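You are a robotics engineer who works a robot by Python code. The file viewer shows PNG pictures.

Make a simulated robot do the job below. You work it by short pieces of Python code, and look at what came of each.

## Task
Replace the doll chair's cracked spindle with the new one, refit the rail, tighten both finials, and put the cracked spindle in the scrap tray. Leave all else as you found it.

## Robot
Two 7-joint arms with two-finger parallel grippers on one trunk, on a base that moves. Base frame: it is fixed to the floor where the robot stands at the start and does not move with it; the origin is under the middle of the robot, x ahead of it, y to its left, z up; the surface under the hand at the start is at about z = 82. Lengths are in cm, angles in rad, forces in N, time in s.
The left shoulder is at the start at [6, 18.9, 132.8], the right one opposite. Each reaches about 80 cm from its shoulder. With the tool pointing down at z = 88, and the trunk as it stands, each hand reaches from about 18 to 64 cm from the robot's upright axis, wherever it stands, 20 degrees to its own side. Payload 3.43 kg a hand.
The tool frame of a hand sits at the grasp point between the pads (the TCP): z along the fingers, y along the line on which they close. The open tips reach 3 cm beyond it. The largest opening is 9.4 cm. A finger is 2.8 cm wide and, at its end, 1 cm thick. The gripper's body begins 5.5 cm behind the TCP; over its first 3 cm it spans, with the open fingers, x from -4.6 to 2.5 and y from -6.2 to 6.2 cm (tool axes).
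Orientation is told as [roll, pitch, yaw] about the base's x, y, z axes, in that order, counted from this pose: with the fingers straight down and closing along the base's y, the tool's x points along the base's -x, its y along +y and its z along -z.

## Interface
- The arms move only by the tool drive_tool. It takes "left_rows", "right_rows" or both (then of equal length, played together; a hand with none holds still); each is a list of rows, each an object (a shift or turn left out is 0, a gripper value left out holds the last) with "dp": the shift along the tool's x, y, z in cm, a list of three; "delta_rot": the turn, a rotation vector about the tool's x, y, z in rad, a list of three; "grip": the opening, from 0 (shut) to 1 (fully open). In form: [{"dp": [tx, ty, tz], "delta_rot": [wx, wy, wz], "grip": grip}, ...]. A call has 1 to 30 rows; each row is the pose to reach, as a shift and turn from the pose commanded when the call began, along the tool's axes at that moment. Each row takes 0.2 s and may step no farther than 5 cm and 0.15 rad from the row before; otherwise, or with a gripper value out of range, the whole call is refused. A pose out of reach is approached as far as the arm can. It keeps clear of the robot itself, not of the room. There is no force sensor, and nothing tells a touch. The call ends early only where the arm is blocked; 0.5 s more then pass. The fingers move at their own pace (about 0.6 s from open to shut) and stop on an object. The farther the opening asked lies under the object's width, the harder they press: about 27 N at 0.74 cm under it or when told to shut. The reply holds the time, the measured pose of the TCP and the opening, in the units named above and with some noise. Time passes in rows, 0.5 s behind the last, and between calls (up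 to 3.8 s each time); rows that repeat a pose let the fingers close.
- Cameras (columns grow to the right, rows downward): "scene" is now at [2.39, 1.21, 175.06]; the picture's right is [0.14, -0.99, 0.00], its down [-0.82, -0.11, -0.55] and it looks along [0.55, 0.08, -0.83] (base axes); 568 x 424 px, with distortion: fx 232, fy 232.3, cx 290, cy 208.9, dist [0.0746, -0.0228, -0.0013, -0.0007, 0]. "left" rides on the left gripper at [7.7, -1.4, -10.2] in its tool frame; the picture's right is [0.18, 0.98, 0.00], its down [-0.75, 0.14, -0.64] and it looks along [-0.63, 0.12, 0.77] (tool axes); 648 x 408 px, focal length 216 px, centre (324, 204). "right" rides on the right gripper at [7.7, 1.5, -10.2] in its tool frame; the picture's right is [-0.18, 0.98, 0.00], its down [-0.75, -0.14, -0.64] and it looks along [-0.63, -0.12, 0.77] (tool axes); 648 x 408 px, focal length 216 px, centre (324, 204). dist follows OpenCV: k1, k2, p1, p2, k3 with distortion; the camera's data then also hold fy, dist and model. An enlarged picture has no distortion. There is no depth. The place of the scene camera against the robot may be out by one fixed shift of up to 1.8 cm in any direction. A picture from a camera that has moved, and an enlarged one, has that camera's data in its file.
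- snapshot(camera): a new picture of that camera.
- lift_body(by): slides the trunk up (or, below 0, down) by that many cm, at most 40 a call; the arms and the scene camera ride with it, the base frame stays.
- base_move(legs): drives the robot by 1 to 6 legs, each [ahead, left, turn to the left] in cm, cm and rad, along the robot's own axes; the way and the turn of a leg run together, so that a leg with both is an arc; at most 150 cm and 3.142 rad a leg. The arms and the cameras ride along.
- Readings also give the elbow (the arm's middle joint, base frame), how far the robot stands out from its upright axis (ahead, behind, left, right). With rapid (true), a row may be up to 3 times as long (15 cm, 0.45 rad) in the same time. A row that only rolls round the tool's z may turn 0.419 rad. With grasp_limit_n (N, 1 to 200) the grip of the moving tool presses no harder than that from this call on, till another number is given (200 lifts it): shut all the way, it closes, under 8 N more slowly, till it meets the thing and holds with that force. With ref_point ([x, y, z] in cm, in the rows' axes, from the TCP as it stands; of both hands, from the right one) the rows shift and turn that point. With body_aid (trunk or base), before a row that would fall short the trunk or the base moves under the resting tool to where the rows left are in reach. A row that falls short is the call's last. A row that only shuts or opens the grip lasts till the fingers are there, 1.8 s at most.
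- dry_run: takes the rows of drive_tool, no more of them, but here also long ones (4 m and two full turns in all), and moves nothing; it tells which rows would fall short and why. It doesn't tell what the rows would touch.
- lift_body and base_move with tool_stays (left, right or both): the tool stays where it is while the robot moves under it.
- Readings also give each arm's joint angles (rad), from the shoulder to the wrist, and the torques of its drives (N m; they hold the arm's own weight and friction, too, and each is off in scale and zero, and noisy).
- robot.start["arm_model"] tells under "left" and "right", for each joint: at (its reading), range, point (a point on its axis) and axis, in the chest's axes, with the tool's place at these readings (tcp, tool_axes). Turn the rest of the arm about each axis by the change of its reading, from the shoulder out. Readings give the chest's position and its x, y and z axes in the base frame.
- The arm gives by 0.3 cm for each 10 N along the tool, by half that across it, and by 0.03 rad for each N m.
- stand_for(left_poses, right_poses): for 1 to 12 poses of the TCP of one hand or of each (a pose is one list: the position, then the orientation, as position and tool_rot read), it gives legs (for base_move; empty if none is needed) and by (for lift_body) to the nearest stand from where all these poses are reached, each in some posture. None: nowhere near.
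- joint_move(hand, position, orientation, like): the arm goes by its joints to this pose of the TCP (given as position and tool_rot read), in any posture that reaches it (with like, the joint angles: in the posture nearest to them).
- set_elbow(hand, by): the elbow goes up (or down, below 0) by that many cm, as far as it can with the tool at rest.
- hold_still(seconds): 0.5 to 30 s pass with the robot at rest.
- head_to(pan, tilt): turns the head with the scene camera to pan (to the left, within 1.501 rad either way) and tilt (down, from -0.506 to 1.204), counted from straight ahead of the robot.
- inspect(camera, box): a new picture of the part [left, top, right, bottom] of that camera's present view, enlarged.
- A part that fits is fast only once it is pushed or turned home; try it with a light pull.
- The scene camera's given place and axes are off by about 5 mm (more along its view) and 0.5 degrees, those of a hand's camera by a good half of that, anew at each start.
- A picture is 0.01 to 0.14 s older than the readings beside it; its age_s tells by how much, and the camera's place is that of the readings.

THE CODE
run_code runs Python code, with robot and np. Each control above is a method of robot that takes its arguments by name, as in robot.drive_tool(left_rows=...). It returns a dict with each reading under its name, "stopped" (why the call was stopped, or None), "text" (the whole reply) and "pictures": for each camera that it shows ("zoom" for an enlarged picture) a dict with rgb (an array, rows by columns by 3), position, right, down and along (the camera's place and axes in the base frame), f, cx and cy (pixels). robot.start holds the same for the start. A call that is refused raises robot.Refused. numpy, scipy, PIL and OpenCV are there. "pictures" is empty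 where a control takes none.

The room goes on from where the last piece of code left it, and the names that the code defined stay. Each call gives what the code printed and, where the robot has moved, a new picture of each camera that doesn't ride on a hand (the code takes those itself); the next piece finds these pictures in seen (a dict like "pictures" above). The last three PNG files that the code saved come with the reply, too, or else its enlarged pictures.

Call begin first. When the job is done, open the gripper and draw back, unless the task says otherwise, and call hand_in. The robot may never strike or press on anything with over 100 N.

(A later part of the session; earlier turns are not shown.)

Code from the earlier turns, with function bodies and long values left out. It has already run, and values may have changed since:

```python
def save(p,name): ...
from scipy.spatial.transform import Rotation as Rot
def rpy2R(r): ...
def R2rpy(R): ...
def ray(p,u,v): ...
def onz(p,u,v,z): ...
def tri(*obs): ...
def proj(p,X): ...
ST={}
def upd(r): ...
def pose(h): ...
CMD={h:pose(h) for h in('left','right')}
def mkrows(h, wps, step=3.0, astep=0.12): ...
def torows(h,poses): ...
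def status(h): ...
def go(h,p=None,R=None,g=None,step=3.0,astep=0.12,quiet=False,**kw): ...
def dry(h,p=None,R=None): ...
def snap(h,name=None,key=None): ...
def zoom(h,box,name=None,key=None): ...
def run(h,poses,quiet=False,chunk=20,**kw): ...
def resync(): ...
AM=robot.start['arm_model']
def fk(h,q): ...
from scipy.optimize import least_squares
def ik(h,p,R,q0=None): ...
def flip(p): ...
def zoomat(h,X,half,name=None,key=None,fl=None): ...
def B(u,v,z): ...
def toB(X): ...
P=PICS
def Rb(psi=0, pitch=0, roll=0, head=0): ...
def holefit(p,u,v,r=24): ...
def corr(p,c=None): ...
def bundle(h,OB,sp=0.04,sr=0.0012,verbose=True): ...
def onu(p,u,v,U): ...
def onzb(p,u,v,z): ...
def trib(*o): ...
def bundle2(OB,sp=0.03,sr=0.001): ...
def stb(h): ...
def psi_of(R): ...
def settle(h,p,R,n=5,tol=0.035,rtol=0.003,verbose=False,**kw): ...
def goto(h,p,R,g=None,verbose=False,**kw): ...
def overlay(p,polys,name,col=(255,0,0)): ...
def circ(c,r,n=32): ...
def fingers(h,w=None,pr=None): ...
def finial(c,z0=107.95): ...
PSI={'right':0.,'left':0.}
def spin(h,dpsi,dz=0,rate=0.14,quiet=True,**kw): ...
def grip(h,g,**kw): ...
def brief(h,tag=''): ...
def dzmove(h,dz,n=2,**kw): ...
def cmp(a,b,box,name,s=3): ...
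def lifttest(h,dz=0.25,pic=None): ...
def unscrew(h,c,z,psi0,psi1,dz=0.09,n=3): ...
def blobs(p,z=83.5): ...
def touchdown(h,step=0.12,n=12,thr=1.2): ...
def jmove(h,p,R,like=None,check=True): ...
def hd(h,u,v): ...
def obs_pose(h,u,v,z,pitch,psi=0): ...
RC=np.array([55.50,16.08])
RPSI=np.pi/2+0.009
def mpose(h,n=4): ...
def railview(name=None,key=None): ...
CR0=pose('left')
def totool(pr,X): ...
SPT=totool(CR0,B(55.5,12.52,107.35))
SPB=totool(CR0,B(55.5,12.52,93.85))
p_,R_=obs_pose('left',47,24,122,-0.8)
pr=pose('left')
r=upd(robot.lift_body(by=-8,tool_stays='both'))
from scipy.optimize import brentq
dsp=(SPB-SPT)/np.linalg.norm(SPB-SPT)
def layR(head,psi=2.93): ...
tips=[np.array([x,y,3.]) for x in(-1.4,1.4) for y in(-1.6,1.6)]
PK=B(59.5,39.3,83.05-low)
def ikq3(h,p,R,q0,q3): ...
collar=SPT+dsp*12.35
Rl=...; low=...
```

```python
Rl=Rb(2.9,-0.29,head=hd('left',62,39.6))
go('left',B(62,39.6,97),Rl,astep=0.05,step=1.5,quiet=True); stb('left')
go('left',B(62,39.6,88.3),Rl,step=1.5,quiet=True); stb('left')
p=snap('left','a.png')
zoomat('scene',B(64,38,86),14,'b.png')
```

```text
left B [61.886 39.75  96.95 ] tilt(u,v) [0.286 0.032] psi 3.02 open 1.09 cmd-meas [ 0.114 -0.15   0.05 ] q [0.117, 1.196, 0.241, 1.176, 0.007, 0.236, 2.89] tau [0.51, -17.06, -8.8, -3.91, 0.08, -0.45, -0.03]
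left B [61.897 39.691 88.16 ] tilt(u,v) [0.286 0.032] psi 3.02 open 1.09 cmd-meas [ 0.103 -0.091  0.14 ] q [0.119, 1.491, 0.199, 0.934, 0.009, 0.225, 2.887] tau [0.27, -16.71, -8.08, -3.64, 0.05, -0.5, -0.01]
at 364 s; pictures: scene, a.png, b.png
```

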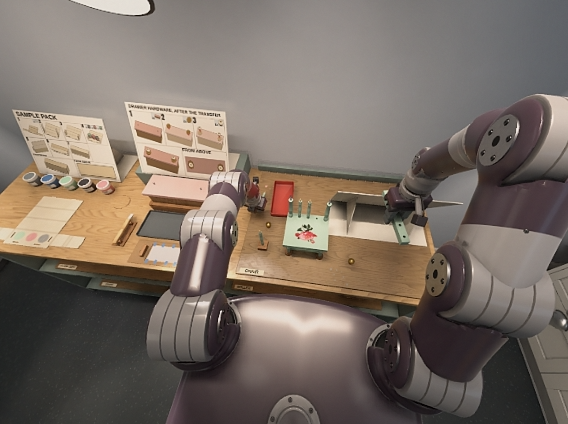

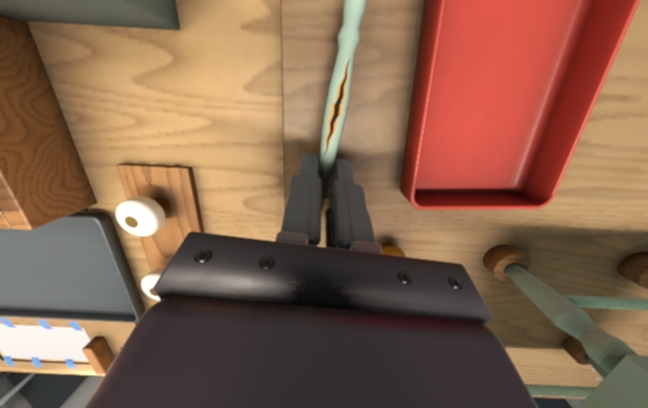

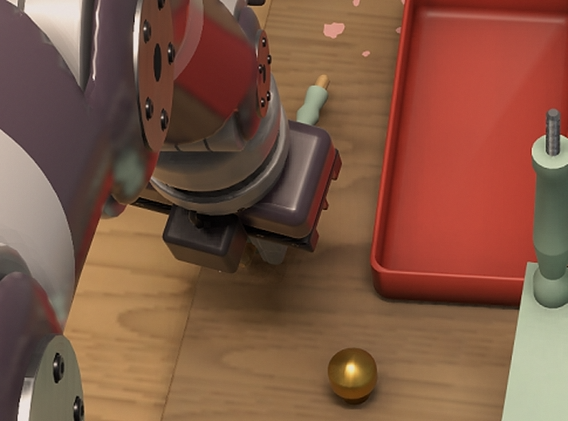

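```python
go('left',B(62,39.6,87.2),Rl,step=0.5,quiet=True); brief('left')
for i in range(6):
    dzmove('left',-0.12,n=1); brief('left')
    if pose('left')[0][2]<86.55 or ST['left_joint torques'][1]>-15: break
snap('left',None,'k1')
p,R=CMD['left']; run('left',[(p,R,g) for g in(0.08,0.11,0.14,0.17,0.19)],quiet=True); brief('left')
upd(robot.hold_still(seconds=2)); snap('left',None,'k2')
upd(robot.hold_still(seconds=2)); snap('left',None,'k3')
cmp('k1',['k2','k3'],(260,0,430,230),'a.png',2)
```

```text
B [61.89 39.51 87.09] psi 3.022 cmdpsi 3.023 open 1.09 c-m [0.11 0.09 0.11] q7 2.894 tau [0.37, -17.02, -8.12, -3.6, 0.12, -0.51, -0.05]
 B [61.85 39.7  86.89] psi 3.02 cmdpsi 3.023 open 1.09 c-m [ 0.15 -0.1   0.19] q7 2.889 tau [0.47, -17.22, -8.32, -3.83, 0.01, -0.49, 0.02]
 B [61.87 39.66 86.9 ] psi 3.022 cmdpsi 3.023 open 1.09 c-m [ 0.13 -0.06  0.06] q7 2.896 tau [0.17, -16.65, -8.4, -3.95, 0.09, -0.53, -0.03]
 B [61.93 39.65 86.85] psi 3.021 cmdpsi 3.023 open 1.09 c-m [ 0.07 -0.05 -0.01] q7 2.894 tau [0.05, -16.78, -8.03, -3.54, 0.01, -0.49, 0.0]
 B [61.92 39.63 86.85] psi 3.021 cmdpsi 3.023 open 1.09 c-m [ 0.08 -0.03 -0.13] q7 2.894 tau [0.31, -16.74, -8.09, -3.64, 0.12, -0.39, -0.07]
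 B [61.93 39.69 86.76] psi 3.02 cmdpsi 3.023 open 1.09 c-m [ 0.07 -0.09 -0.16] q7 2.892 tau [-0.06, -15.36, -7.92, -3.92, 0.12, -0.42, -0.06]
 B [61.98 39.5  86.76] psi 3.024 cmdpsi 3.023 open 1.09 c-m [ 0.02  0.1  -0.28] q7 2.889 tau [0.04, -15.0, -7.87, -3.64, -0.03, -0.14, -0.03]
 B [61.82 39.51 86.57] psi 3.021 cmdpsi 3.023 open 1.76 c-m [ 0.18  0.09 -0.09] q7 2.906 tau [0.07, -16.26, -8.32, -4.06, 0.08, -0.51, -0.03]
at 373 s; pictures: scene, a.png
```

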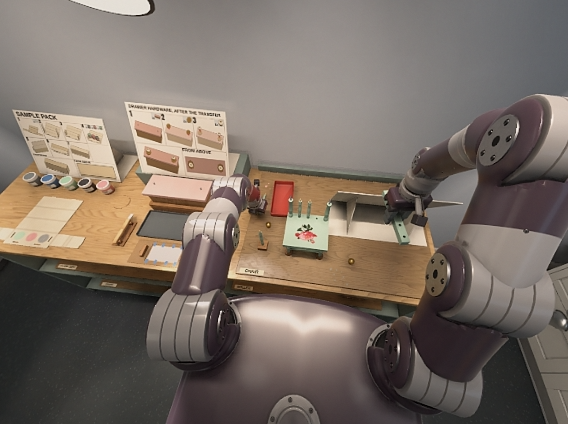

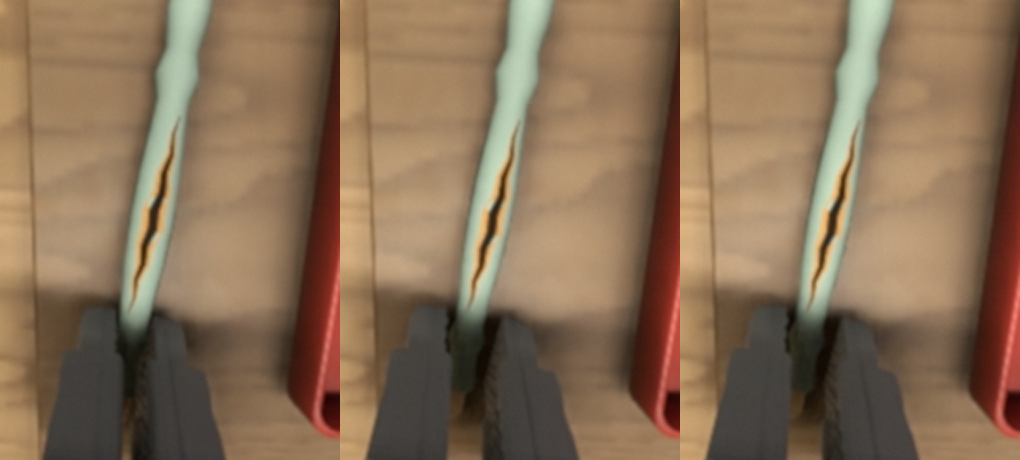

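```python
PARK=(pose('left'),CMD['left'])
p,R=CMD['left']; run('left',[(p,R,g) for g in(0.24,0.3)],quiet=True)
upd(robot.hold_still(seconds=3)); snap('left',None,'k4')
upd(robot.hold_still(seconds=5)); snap('left',None,'k5')
cmp('k3',['k4','k5'],(260,0,430,230),'a.png',2)
dzmove('left',4,n=6); dzmove('left',6,n=4); brief('left')
zoomat('left',B(67,39,83.7),12,'b.png','k6')
```

```text
B [61.95 39.5  96.42] psi 3.019 cmdpsi 3.023 open 2.78 c-m [0.05 0.1  0.06] q7 2.908 tau [0.37, -16.24, -8.87, -3.99, 0.08, -0.36, -0.01]
at 385 s; pictures: scene, a.png, b.png
```

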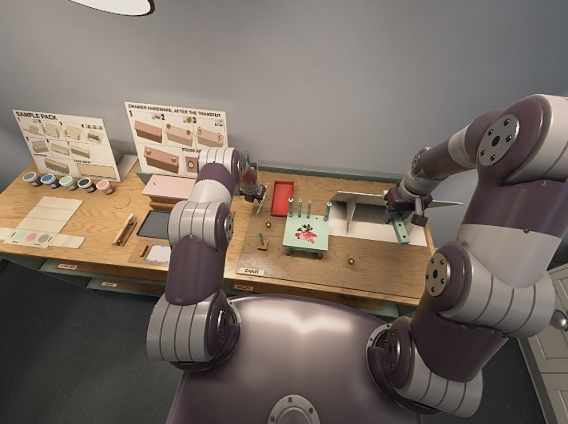

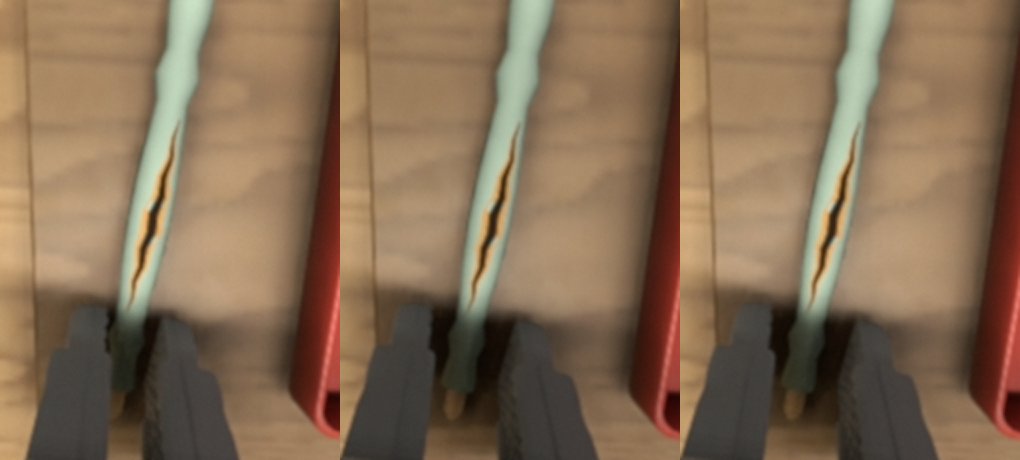

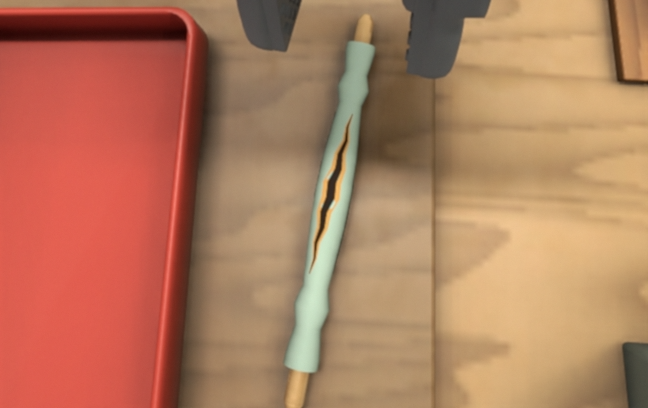

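```python
go('left',B(58,38.5,110),Rb(2.9,0,head=0.1),astep=0.05,step=1.5,quiet=True)
go('left',B(52,36,112),Rb(2.0),quiet=True); PSI['left']=2.0
spin('left',-3.22,rate=0.3,chunk=7)
r=upd(robot.lift_body(by=8)); print(r['stopped'],ST['chest position']); resync()
NP=np.array([45.46,33.99]); RN=Rb(-1.22)
go('right',B(45,-9,119),Rb(0.2),quiet=True); stb('right')
go('left',B(*NP,110),RN,g=0.32,quiet=True)
goto('left',B(*NP,102.5),RN,step=2)
zoomat('left',B(*NP,93),8,None,'m1')
def spmodel(c,zs): return [[B(*c,zs-1.15),B(*c,zs+12.35)],circ((*c,zs),0.6),circ((*c,zs+11.05),0.6),circ((*c,zs+12.35),0.17)]
overlay(P['m1'],fingers('left')+spmodel(NP,85.14),'a.png')
```

```text
None [5.4, 13.98, 141.64]
right B [ 44.988  -9.043 118.89 ] tilt(u,v) [-0.001 -0.005] psi 0.199 open 2.54 cmd-meas [0.012 0.043 0.11 ] q [0.129, 0.667, 0.086, 2.007, -0.012, 0.379, -0.319] tau [0.44, -13.07, -7.96, -2.32, 0.05, -0.12, -0.06]
left B [ 45.428  33.888 102.53 ] tilt(u,v) [ 0.    -0.006] psi -1.218 open 2.97 cmd-meas [-0.145  0.116  0.098] q [0.016, 0.979, 0.443, 1.58, 0.056, 0.136, -1.286] tau [0.44, -13.99, -6.5, -1.57, 0.13, -0.09, -0.03]
at 400 s; pictures: scene, a.png
```

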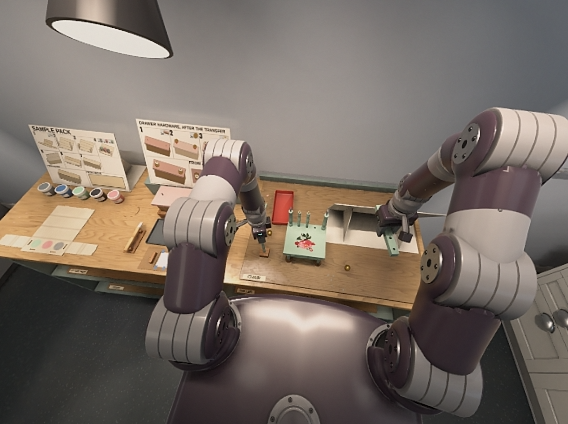

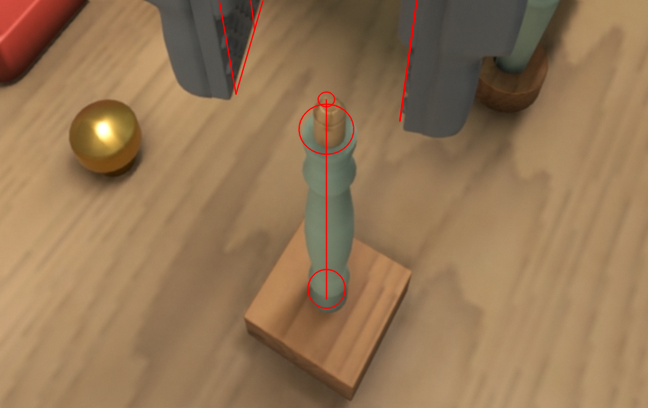

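```python
old=dict(CMD)
r=upd(robot.lift_body(by=-9,tool_stays='both')); print(r['stopped'],ST['chest position']); resync(); stb('left'); stb('right')
NP=np.array([45.42,34.02])
goto('left',B(*NP,96.0),RN,step=1.5,verbose=True)
zoomat('left',B(*NP,91),8,None,'m2')
overlay(P['m2'],fingers('left')+spmodel(NP,85.14),'a.png')
zoomat('scene',B(*NP,94),10,'b.png')
```

```text
None [5.34, 14.0, 132.76]
left B [ 45.464  33.914 102.58 ] tilt(u,v) [ 0.    -0.006] psi -1.218 open 2.97 cmd-meas [0. 0. 0.] q [0.017, 0.731, 0.384, 1.768, 0.031, 0.255, -1.264] tau [0.44, -12.38, -6.87, -2.44, 0.06, -0.07, -0.03]
right B [ 45.09   -9.045 118.85 ] tilt(u,v) [-0.001 -0.005] psi 0.199 open 2.54 cmd-meas [0. 0. 0.] q [0.129, 0.461, 0.04, 2.005, -0.007, 0.632, -0.325] tau [0.54, -10.87, -7.75, -3.69, 0.12, -0.12, -0.08]
  settle [-0.097  0.117  0.1  ] [ 0.     0.005 -0.002]
  settle [ 0.038 -0.012  0.06 ] [ 0.     0.005 -0.002]
  settle [ 0.033  0.069 -0.02 ] [-0.002 -0.005 -0.002]
  settle [ 0.008 -0.017  0.09 ] [-0.001  0.002  0.008]
  settle [ 0.065 -0.109  0.03 ] [ 0.008  0.001 -0.001]
left B [45.413 34.088 95.99 ] tilt(u,v) [0.001 0.004] psi -1.218 open 2.97 cmd-meas [ 0.045 -0.03   0.218] q [0.014, 0.916, 0.419, 1.646, -0.016, 0.159, -1.215] tau [0.22, -13.74, -6.63, -1.59, -0.03, -0.06, 0.02]
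at 406 s; pictures: scene, a.png, b.png
```

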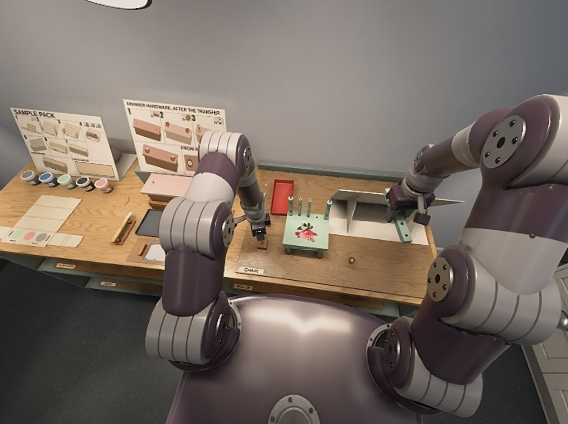

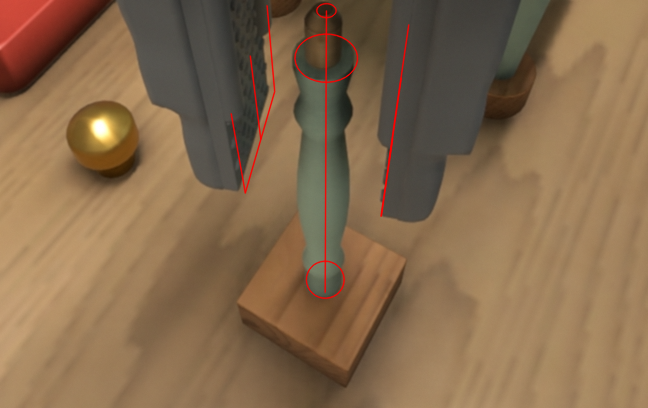

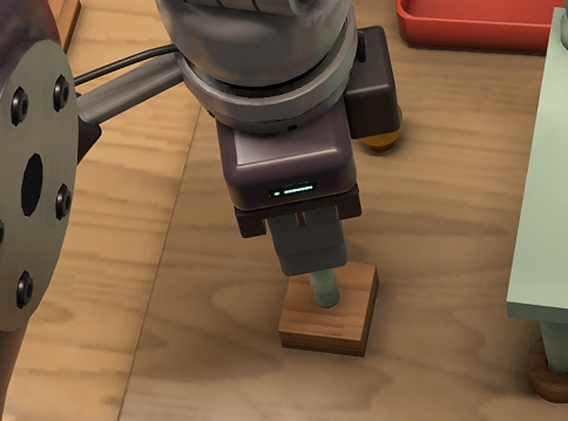

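```python
p,R=CMD['left']; run('left',[(p,R,g) for g in(0.25,0.2,0.16,0.13)],quiet=True); grip('left',0.0); brief('left')
NS0=pose('left')
zoomat('left',B(*NP,91),8,None,'m3')
for i in range(5):
    dzmove('left',0.35,n=2); brief('left')
zoomat('left',B(*NP,88),6,'a.png','m4')
dzmove('left',3,n=4); brief('left')
zoomat('left',B(*NP,91),6,'b.png','m5')
```

```text
B [45.36 34.04 96.08] psi -1.219 cmdpsi -1.219 open 1.12 c-m [0.1  0.02 0.13] q7 -1.211 tau [0.25, -13.48, -6.81, -1.93, -0.01, -0.01, 0.01]
 B [45.41 33.94 96.47] psi -1.219 cmdpsi -1.219 open 1.12 c-m [0.05 0.11 0.09] q7 -1.21 tau [0.14, -13.08, -7.02, -2.0, 0.04, 0.05, 0.01]
 B [45.51 34.03 96.85] psi -1.219 cmdpsi -1.219 open 1.12 c-m [-0.06  0.02  0.06] q7 -1.213 tau [0.48, -13.64, -6.76, -1.74, 0.01, -0.06, 0.01]
 B [45.43 34.16 97.1 ] psi -1.218 cmdpsi -1.219 open 1.12 c-m [ 0.03 -0.1   0.16] q7 -1.208 tau [0.22, -13.41, -7.14, -1.97, 0.12, 0.07, -0.04]
 B [45.51 34.13 97.52] psi -1.218 cmdpsi -1.219 open 1.12 c-m [-0.05 -0.07  0.09] q7 -1.211 tau [0.1, -13.12, -7.07, -1.98, 0.08, 0.07, -0.02]
 B [45.42 34.05 97.96] psi -1.218 cmdpsi -1.219 open 1.12 c-m [ 0.04  0.01 -0.  ] q7 -1.211 tau [0.28, -13.1, -7.05, -2.02, 0.05, 0.06, -0.02]
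 B [ 45.47  34.09 101.05] psi -1.218 cmdpsi -1.219 open 1.12 c-m [-0.02 -0.03 -0.09] q7 -1.218 tau [0.42, -12.65, -7.28, -2.45, 0.0, 0.02, 0.03]
at 413 s; pictures: scene, a.png, b.png
```

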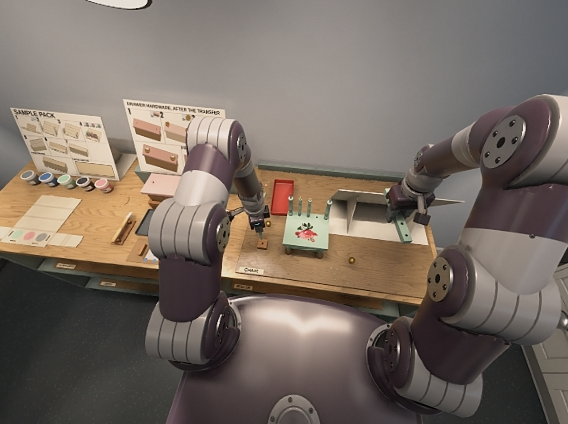

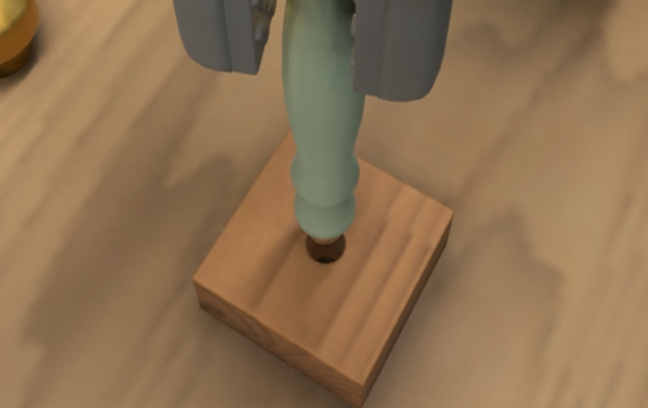

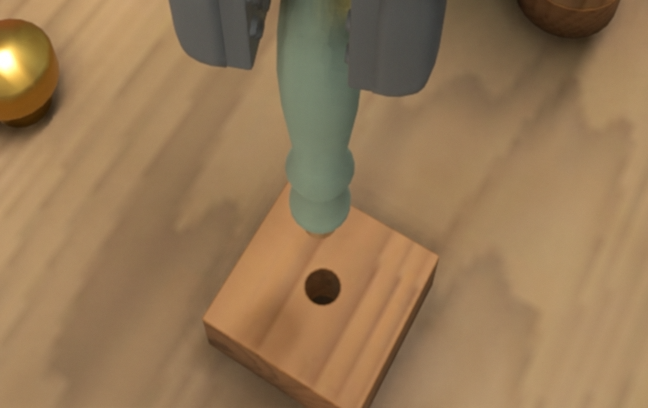

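```python
go('right',B(42.5,-4,103),Rb(0.1),quiet=True,step=2); stb('right'); PSI['right']=0.1
go('left',B(*NP,112),RN,quiet=True)
go('left',B(50,22,112),RN,quiet=True)
zoomat('right',B(55.5,12.5,96),5,'a.png','i0')
f=holefit(P['i0'],*proj(corr(P['i0']),B(55.52,12.48,95)),r=34); print(f,onzb(P['i0'],f[0],f[1],95.0))
f2=holefit(P['h1'],307,202,r=36); print(f2,onzb(P['h1'],f2[0],f2[1],95.0))
go('left',B(51,12.5,111),RN,quiet=True,step=2); stb('left')
zoomat('left',B(55.5,12.5,96),6,'b.png','i1')
f3=holefit(P['i1'],*proj(corr(P['i1']),B(55.52,12.48,95)),r=30); print(f3,onzb(P['i1'],f3[0],f3[1],95.0))
print(trib(('i0',*f[:2]),('h1',*f2[:2]),('i1',*f3[:2])))
```

```text
right B [ 42.55   -4.073 102.94 ] tilt(u,v) [0.003 0.007] psi 0.1 open 2.54 cmd-meas [-0.05   0.073  0.06 ] q [0.002, 0.747, 0.265, 1.977, 0.047, 0.148, -0.15] tau [0.81, -12.8, -7.33, -1.38, 0.12, -0.1, -0.07]
(348.05347442626953, 240.08982276916504, 59.62087631225586, 67.05854034423828) [55.699 12.415 95.   ]
(307.0845642089844, 202.5279312133789, 30.031654357910156, 44.80345153808594) [55.559 12.415 95.   ]
left B [ 50.891  12.707 111.06 ] tilt(u,v) [0.002 0.004] psi -1.22 open 1.12 cmd-meas [ 0.109 -0.207 -0.06 ] q [-0.457, 0.798, 0.187, 1.436, -0.005, 0.721, -0.754] tau [0.44, -15.17, -8.61, -4.16, 0.02, 0.0, 0.01]
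(329.6496925354004, 205.6470775604248, 36.675254821777344, 40.35261154174805) [55.545 12.518 95.   ]
(array([55.613, 12.451, 94.965]), array([0.098, 0.031, 0.074]))
at 421 s; pictures: scene, a.png, b.png
```

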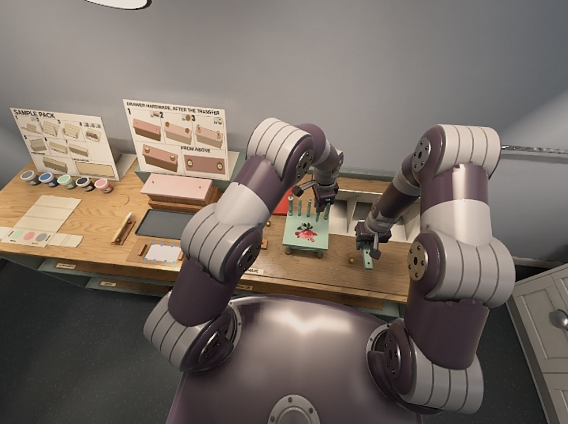

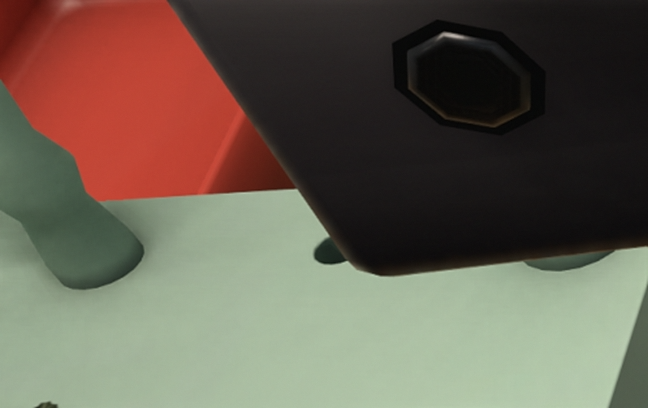

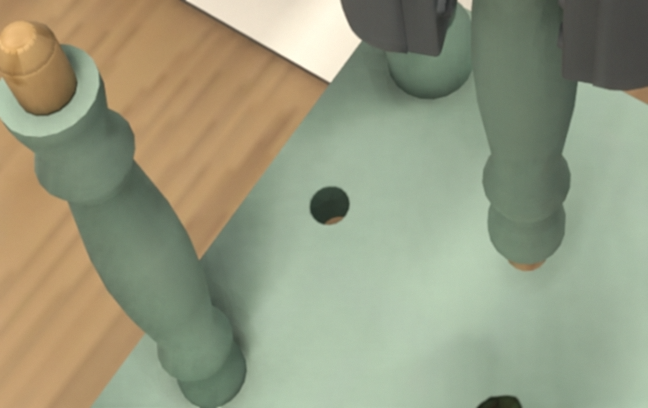

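```python
go('right',B(42.5,-4,103),Rb(-0.15),quiet=True,step=2); PSI['right']=-0.15
HO=np.array([55.55,12.48])
go('left',B(*HO,110.5),RN,quiet=True,step=1.0)
goto('left',B(*HO,108.0),RN,step=0.8)
zoomat('right',B(*HO,96),4,None,'i2'); zoomat('left',B(*HO,96),4,None,'i3')
pl=pose('left')
NSB=totool(NS0,B(*NP,85.14-1.15)); NSS=totool(NS0,B(*NP,85.14))
def spin_model():
    pl=pose('left'); t=toB(pl[0]+pl[1]@NSB); s=toB(pl[0]+pl[1]@NSS)
    return [circ(t,0.17),circ(s,0.6),[B(*s),B(*t),B(t[0],t[1],95)],circ((*HO,95),0.35)]
overlay(P['i2'],spin_model(),'a.png'); overlay(P['i3'],spin_model(),'b.png')
print(toB(pl[0]+pl[1]@NSB))
```

```text
left B [ 55.569  12.503 107.91 ] tilt(u,v) [ 0.001 -0.002] psi -1.229 open 1.12 cmd-meas [ 0.15  -0.038  0.17 ] q [-0.421, 1.011, 0.127, 1.192, 0.003, 0.81, -0.806] tau [0.56, -16.26, -9.15, -4.55, 0.09, -0.1, -0.03]
[55.679 12.451 95.82 ]
at 427 s; pictures: scene, a.png, b.png
```

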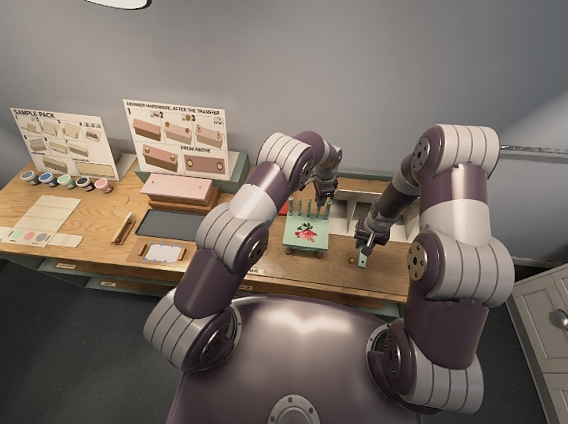

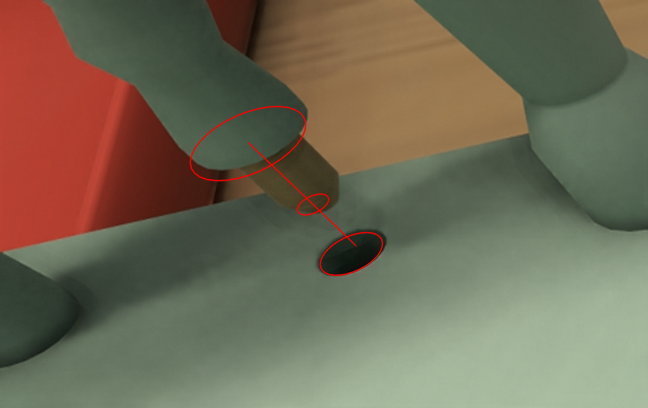

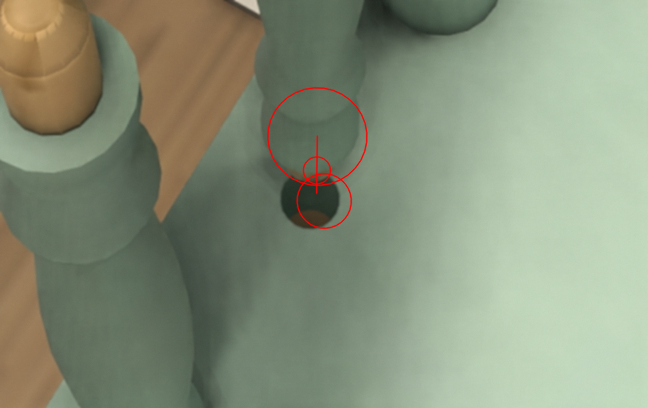

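```python
def nudge(h,du=0,dv=0,dz=0,n=2):
    p,R=CMD[h]; run(h,[(p+B(du,dv,dz)*i/n,R,None) for i in range(1,n+1)],quiet=True); brief(h)
nudge('left',-0.03,0.09,-0.55)
zoomat('right',B(*HO,95.5),4,'a.png','i4'); zoomat('left',B(*HO,95.5),4,'b.png','i5')
```

```text
B [ 55.57  12.51 107.42] psi -1.229 cmdpsi -1.225 open 1.12 c-m [0.12 0.04 0.11] q7 -0.808 tau [0.39, -16.85, -9.04, -4.24, 0.03, -0.09, 0.01]
at 428 s; pictures: scene, a.png, b.png
```

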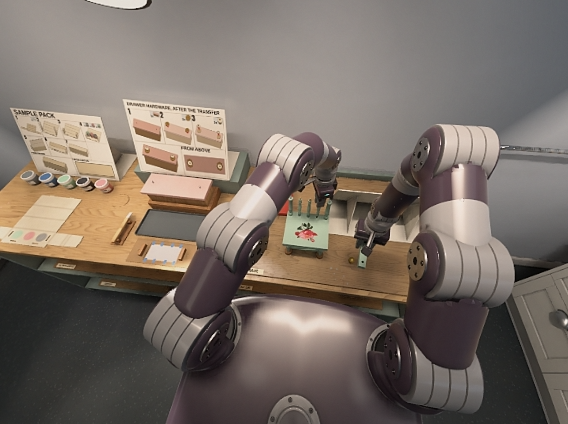

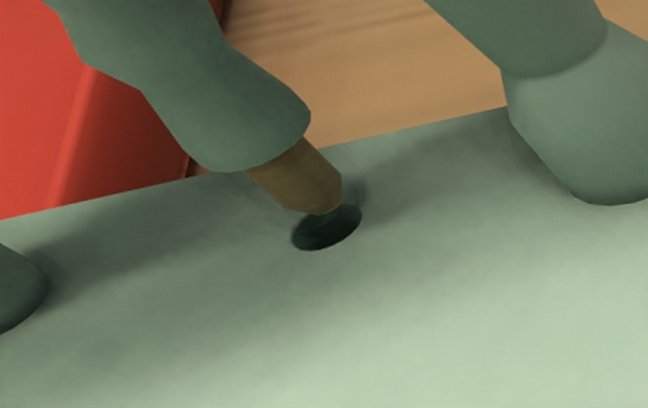

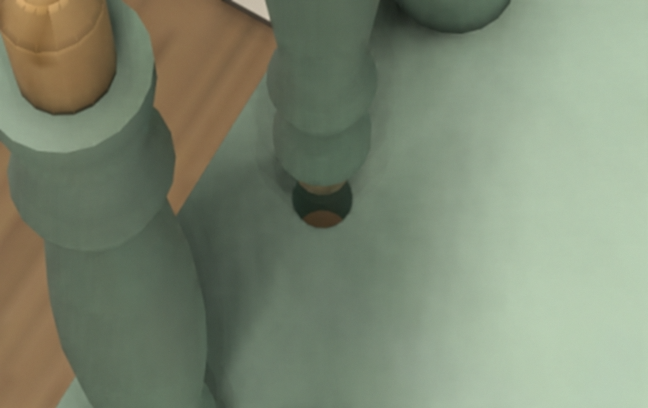

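```python
nudge('left',-0.04,0.12,-0.1)
zoomat('right',B(*HO,95.5),4,'a.png','i4'); zoomat('left',B(*HO,95.5),4,'b.png','i5')
```

```text
B [ 55.68  12.55 107.15] psi -1.229 cmdpsi -1.225 open 1.12 c-m [-0.03  0.12  0.28] q7 -0.81 tau [0.41, -16.44, -9.2, -4.25, 0.02, -0.11, -0.01]
at 428 s; pictures: scene, a.png, b.png
```

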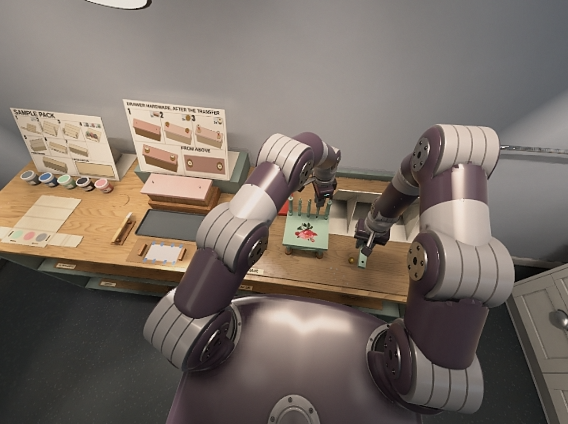

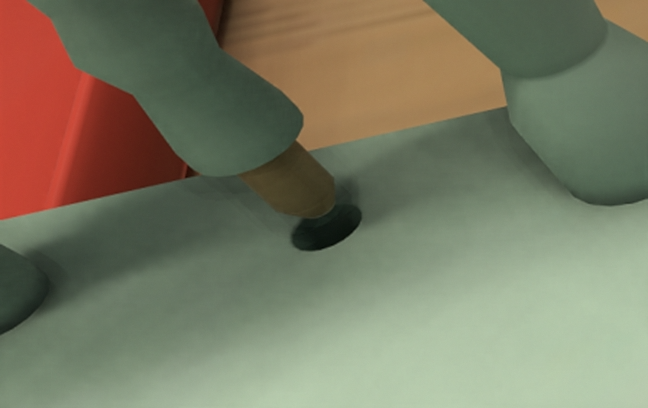

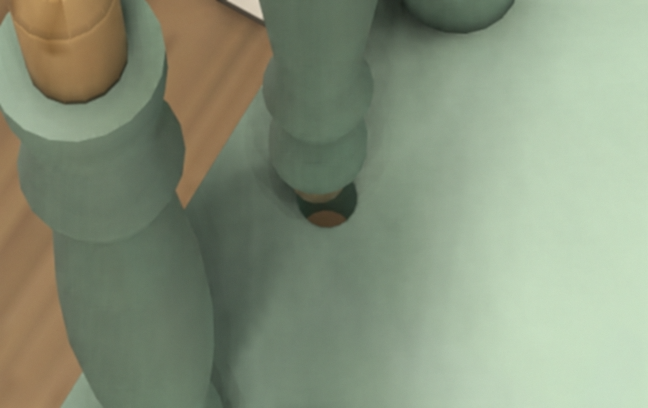

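```python
nudge('left',-0.08,0.0,-0.2)
zoomat('right',B(*HO,95.5),4,None,'i6'); zoomat('left',B(*HO,95.5),4,None,'i7')
for i in range(3):
    nudge('left',0,0,-0.2)
    if ST['left_joint torques'][1]>-14.3: print('load'); break
zoomat('right',B(*HO,95.5),4,None,'i8'); zoomat('left',B(*HO,95.5),4,None,'i9')
cmp('i6',['i7','i8','i9'],(200,90,400,290),'a.png',1.5)
```

```text
B [ 55.64  12.66 107.28] psi -1.229 cmdpsi -1.225 open 1.12 c-m [-0.07  0.02 -0.05] q7 -0.812 tau [0.46, -16.38, -9.17, -4.68, 0.02, -0.1, -0.03]
 B [ 55.73  12.57 106.96] psi -1.229 cmdpsi -1.225 open 1.12 c-m [-0.16  0.1   0.07] q7 -0.812 tau [0.21, -16.33, -9.02, -4.38, -0.02, -0.15, 0.03]
 B [ 55.46  12.59 106.77] psi -1.228 cmdpsi -1.225 open 1.12 c-m [0.11 0.09 0.06] q7 -0.808 tau [0.32, -17.01, -9.35, -4.71, -0.18, -0.22, 0.01]
 B [ 55.61  12.63 106.45] psi -1.228 cmdpsi -1.225 open 1.12 c-m [-0.04  0.04  0.18] q7 -0.808 tau [0.37, -16.23, -9.14, -4.52, -0.04, -0.07, 0.01]
at 431 s; pictures: scene, a.png
```

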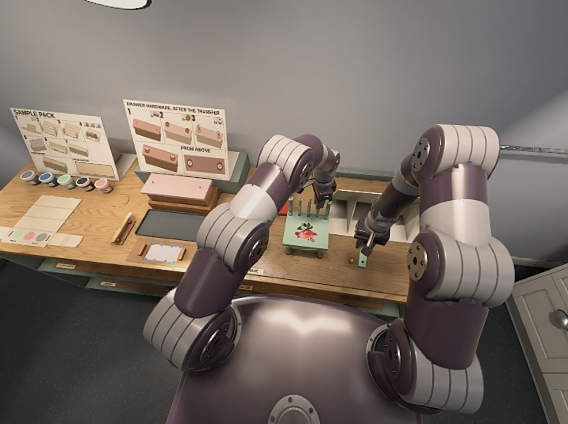

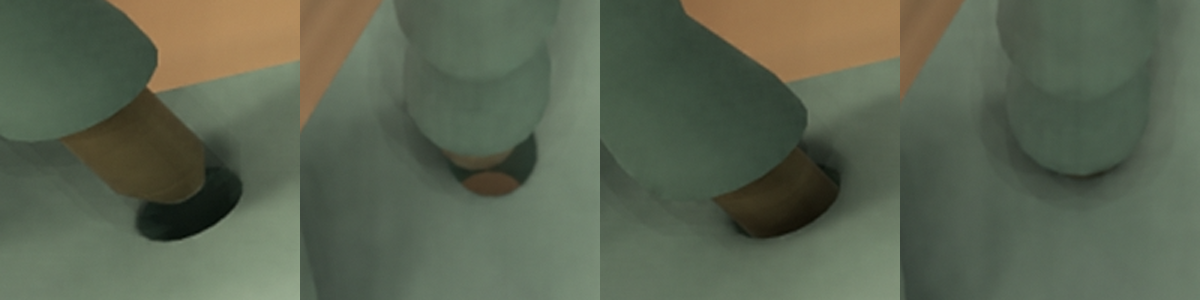

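```python
for i in range(10):
    nudge('left',0,0,-0.15)
    if ST['left_joint torques'][1]>-12.0: print('load'); break
zoomat('right',B(*HO,95.5),5,'a.png','j1')
zoomat('right',B(55.5,15,102),12,'b.png','j2')
```

```text
B [ 55.5   12.65 106.46] psi -1.228 cmdpsi -1.225 open 1.12 c-m [0.07 0.02 0.02] q7 -0.81 tau [0.47, -15.83, -9.04, -4.35, -0.21, 0.07, 0.03]
 B [ 55.45  12.61 106.31] psi -1.228 cmdpsi -1.225 open 1.12 c-m [0.12 0.06 0.02] q7 -0.808 tau [0.5, -15.96, -9.02, -4.54, -0.16, 0.07, 0.01]
 B [ 55.45  12.7  106.12] psi -1.227 cmdpsi -1.225 open 1.12 c-m [ 0.12 -0.02  0.06] q7 -0.812 tau [1.0, -15.25, -8.73, -4.13, -0.11, 0.3, -0.03]
 B [ 55.48  12.72 105.94] psi -1.227 cmdpsi -1.225 open 1.12 c-m [ 0.09 -0.05  0.09] q7 -0.817 tau [1.66, -15.57, -8.83, -4.28, -0.3, 0.23, -0.04]
 B [ 55.59  12.73 105.91] psi -1.229 cmdpsi -1.225 open 1.12 c-m [-0.02 -0.06 -0.03] q7 -0.813 tau [0.47, -16.04, -8.5, -4.01, -0.29, -0.13, -0.01]
 B [ 55.56  12.71 105.9 ] psi -1.226 cmdpsi -1.225 open 1.12 c-m [ 0.01 -0.03 -0.17] q7 -0.81 tau [0.38, -13.82, -7.8, -3.62, -0.14, -0.06, 0.04]
 B [ 55.58  12.7  105.9 ] psi -1.226 cmdpsi -1.225 open 1.12 c-m [-0.01 -0.02 -0.32] q7 -0.81 tau [0.17, -13.04, -7.27, -3.52, -0.12, -0.26, 0.03]
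 B [ 55.51  12.77 105.83] psi -1.226 cmdpsi -1.225 open 1.12 c-m [ 0.06 -0.09 -0.4 ] q7 -0.805 tau [-0.15, -12.35, -5.91, -2.56, 0.05, -0.19, 0.01]
 B [ 55.61  12.49 105.84] psi -1.227 cmdpsi -1.225 open 1.12 c-m [-0.04  0.18 -0.56] q7 -0.803 tau [-0.16, -10.82, -5.86, -2.81, 0.25, -0.77, 0.01]
load
at 437 s; pictures: scene, a.png, b.png
```

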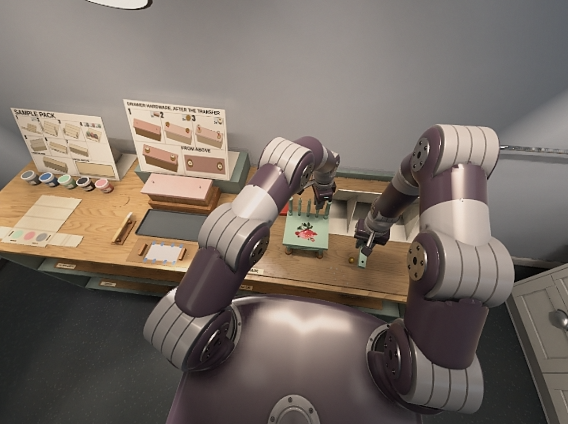

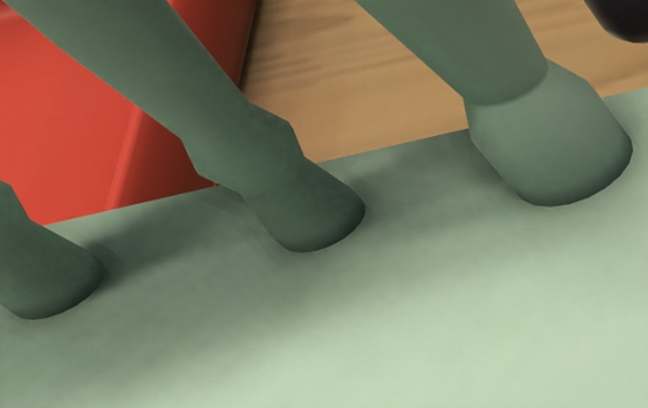

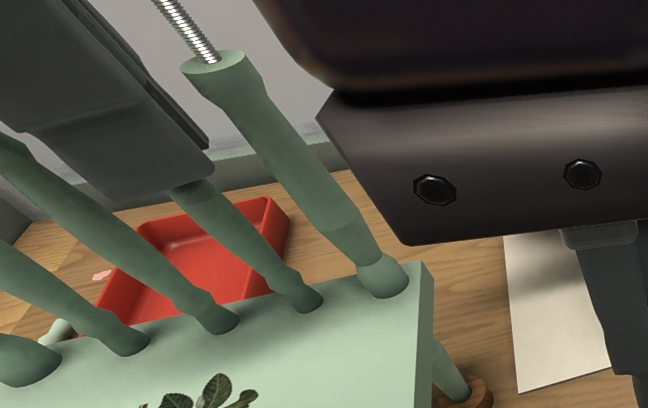

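```python
nudge('left',0,0,0.45)
p,R=CMD['left']; run('left',[(p,R,g) for g in(0.09,0.12,0.15,0.19,0.23,0.27)],quiet=True); brief('left')
dzmove('left',3,n=6); dzmove('left',6,n=4); brief('left')
go('right',B(42.5,-4,116),Rb(-0.15),quiet=True)
go('left',B(54,17,116),Rb(0),g=1.0,quiet=True); PSI['left']=0; stb('left')
zoomat('left',B(55.5,16,106),11,'a.png','u1')
zoomat('right',B(55.5,16,104),12,'b.png','u2')
```

```text
B [ 55.59  12.51 105.84] psi -1.228 cmdpsi -1.225 open 1.12 c-m [-0.02  0.17 -0.11] q7 -0.803 tau [-0.09, -15.21, -7.93, -3.68, 0.2, 0.14, -0.02]
 B [ 55.57  12.6  105.9 ] psi -1.228 cmdpsi -1.225 open 2.49 c-m [-0.    0.08 -0.17] q7 -0.812 tau [0.58, -16.89, -8.92, -4.2, 0.07, -0.04, -0.06]
 B [ 55.6   12.7  114.81] psi -1.228 cmdpsi -1.225 open 2.49 c-m [-0.04 -0.03 -0.08] q7 -0.812 tau [0.35, -15.36, -9.51, -5.14, 0.03, 0.06, -0.01]
left B [ 53.911  16.972 115.97 ] tilt(u,v) [0.006 0.003] psi -0.001 open 9.37 cmd-meas [0.089 0.028 0.03 ] q [-0.351, 0.738, 0.164, 1.384, -0.009, 0.85, 0.36] tau [-0.05, -15.22, -9.21, -4.69, 0.05, 0.05, 0.0]
at 447 s; pictures: scene, a.png, b.png
```

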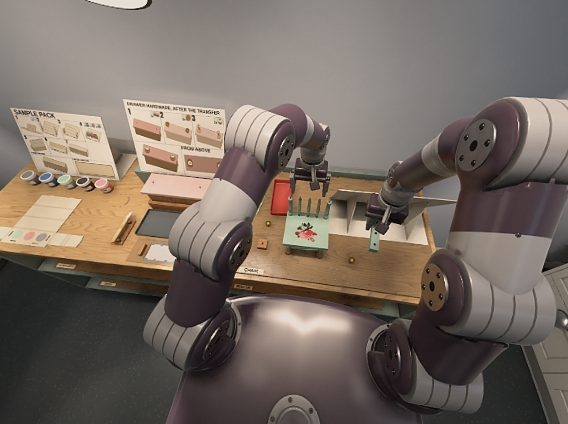

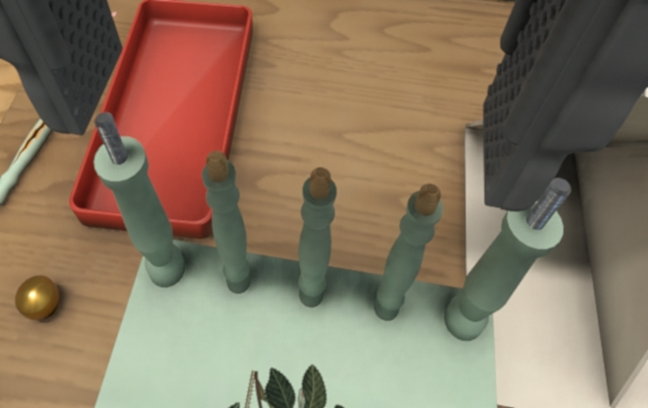

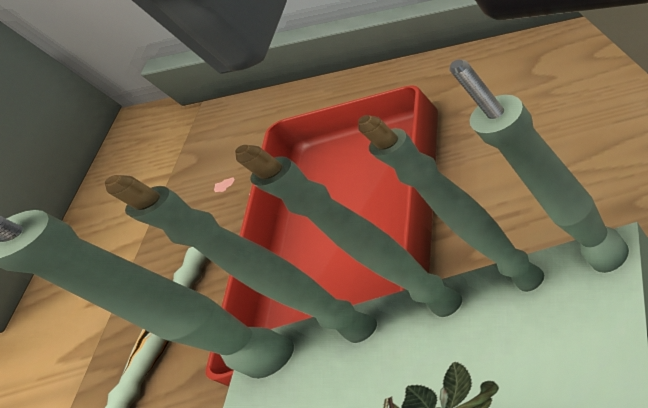

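```python
p=P['u1']
for n,a,z in(('studL',(104,120),108.9),('L',(216,158),107.35),('M',(320,174),107.35),('R',(430,190),107.35),('studR',(561,186),108.9)): print(n,onzb(p,*a,z))
for n,a,z in(('collL',(121,160),106.1),('L',(218,172),106.1),('M',(320,188),106.1),('R',(425,205),106.1),('collR',(533,226),106.1)): print(n,onzb(p,*a,z))
for a,b in(((216,158),(111,182)),((320,174),(241,151)),((430,190),(364,121)),((561,186),(457,65))): print(trib(('u1',*a),('u2',*b)))
cmp(P['u1'],[],(80,90,590,260),'a.png',2.5)
```

```text
studL [ 55.317  23.234 108.9  ]
L [ 55.449  19.719 107.35 ]
M [ 55.497  16.226 107.35 ]
R [ 55.577  12.678 107.35 ]
studR [ 55.59    9.127 108.9  ]
collL [ 55.409  23.307 106.1  ]
L [ 55.578  19.798 106.1  ]
M [ 55.625  16.2   106.1  ]
R [ 55.653  12.635 106.1  ]
collR [ 55.557   9.122 106.1  ]
(array([ 55.524,  19.689, 107.34 ]), array([0.073, 0.073]))
(array([ 55.63 ,  16.194, 107.241]), array([0.078, 0.078]))
(array([ 55.752,  12.608, 107.164]), array([0.078, 0.078]))
(array([ 55.841,   8.966, 108.6  ]), array([0.077, 0.077]))
at 447 s; pictures: a.png
```

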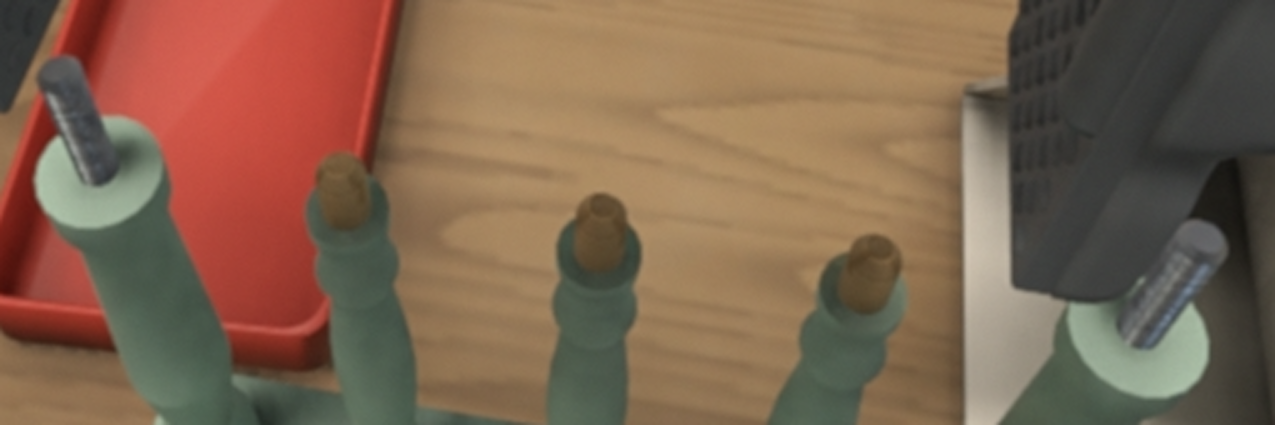

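```python
go('left',B(47,25,117),Rb(0),quiet=True)
r=upd(robot.lift_body(by=8.8)); print(r['stopped'],ST['chest position']); resync()
SH={h:toB(np.array(ST['chest position'])+np.array(ST['chest axes']).T@np.array(AM[h]['point'][1])) for h in CMD}
p_,R_=obs_pose('left',42,23,114,-0.7,psi=0.0)
jmove('left',p_,R_,like=[-0.31,0.5,0.8,2.0,0,-0.9,0])
p_,R_=obs_pose('left',40,21.5,111,-0.7,psi=0.0); go('left',p_,R_,step=1,quiet=True); stb('left')
# rail holes in the right tool frame
def in_tool(p,u,v,zt):
    pr=p['tool']; o,d=ray(corr(p),u,v); o=totool(pr,o); d=pr[1].T@d; return o+d*(zt-o[2])/d[2]
print(in_tool(P['ra3'],373.5,291,-0.31),in_tool(P['ra3'],318,47,-0.31))
go('right',B(48,2,121),Rb(0.8),quiet=True)
go('right',B(55.5,16.0,118),Rb(RPSI),quiet=True); PSI['right']=RPSI
goto('right',B(55.5,16.05,112.5),Rb(RPSI),step=1.5)
railview('a.png','rb1'); zoomat('left',B(*RC,107),12,'b.png','sb1')
```

```text
None [5.33, 13.93, 141.42]
q [-0.302  0.469  0.808  2.053 -0.    -0.89   0.001] 3.1698041965465187e-07 
 [[ 46.89   24.752 125.598]
 [ 47.127  24.009 121.347]
 [ 46.697  23.444 118.   ]
 [ 45.653  23.081 115.632]
 [ 44.063  22.932 114.291]
 [ 42.     23.    114.   ]]
left B [ 42.005  22.98  114.05 ] tilt(u,v) [ 0.613 -0.187] psi -0.301 open 9.37 cmd-meas [-0.005  0.02  -0.05 ] q [-0.309, 0.482, 0.792, 2.061, 0.01, -0.892, -0.002] tau [0.53, -9.71, -5.79, -0.84, 0.01, -0.86, 0.02]
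left B [ 40.133  21.398 111.02 ] tilt(u,v) [ 0.598 -0.227] psi -0.362 open 9.37 cmd-meas [-0.133  0.102 -0.02 ] q [-0.374, 0.571, 0.855, 2.002, 0.01, -0.981, 0.005] tau [0.73, -10.18, -5.17, -0.11, -0.05, -0.92, 0.01]
[ 7.323  0.012 -0.31 ] [ 3.732 -0.012 -0.31 ]
right B [ 55.482  16.022 112.39 ] tilt(u,v) [-0.002  0.002] psi 1.581 open 2.54 cmd-meas [0.019 0.046 0.078] q [-0.407, 1.141, 0.04, 1.239, 0.003, 0.721, -1.178] tau [0.4, -17.43, -10.23, -3.98, 0.1, -0.05, -0.14]
at 462 s; pictures: scene, a.png, b.png
```

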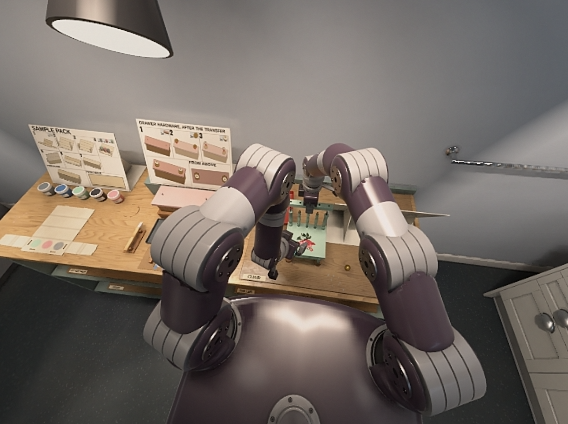

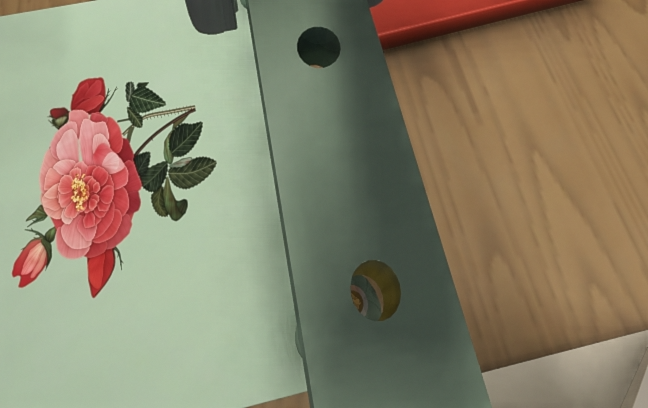

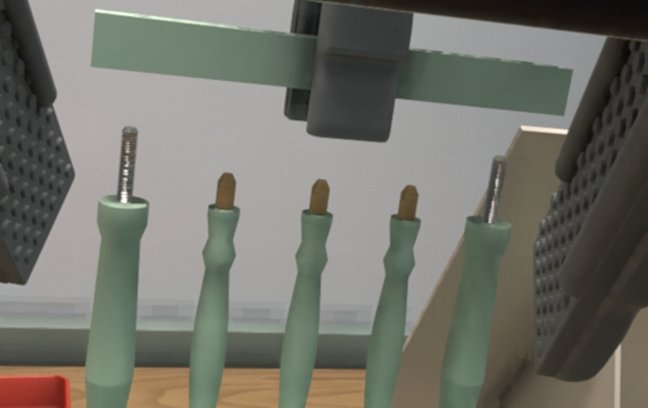

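```python
p=P['sb1']
a=onu(p,92,67,54.23);b=onu(p,565,115,54.23);print(a,b,(a+b)/2)
s=[onu(p,*x,55.5) for x in((130,128),(228,174),(320,180),(410,186),(499,157))];print(np.array(s),np.mean(s,0))
nudge('right',0,0.05,-1.55,n=4)
railview(None,'rb2'); zoomat('left',B(*RC,107),12,'b.png','sb2')
cmp('ra1',['ra2','rb1','rb2'],(330,245,420,335),'a.png',3.5)
```

```text
[ 54.23   24.816 111.022] [ 54.23    7.55  110.928] [ 54.23   16.183 110.975]
[[ 55.5    23.396 108.906]
 [ 55.5    19.79  107.508]
 [ 55.5    16.321 107.518]
 [ 55.5    12.733 107.524]
 [ 55.5     9.237 108.919]] [ 55.5    16.296 108.075]
 B [ 55.54  16.1  110.87] psi 1.581 cmdpsi 1.581 open 2.54 c-m [-0.04  0.01  0.05] q7 -1.175 tau [0.61, -16.71, -10.39, -4.29, 0.12, -0.12, -0.08]
at 463 s; pictures: scene, b.png, a.png
```

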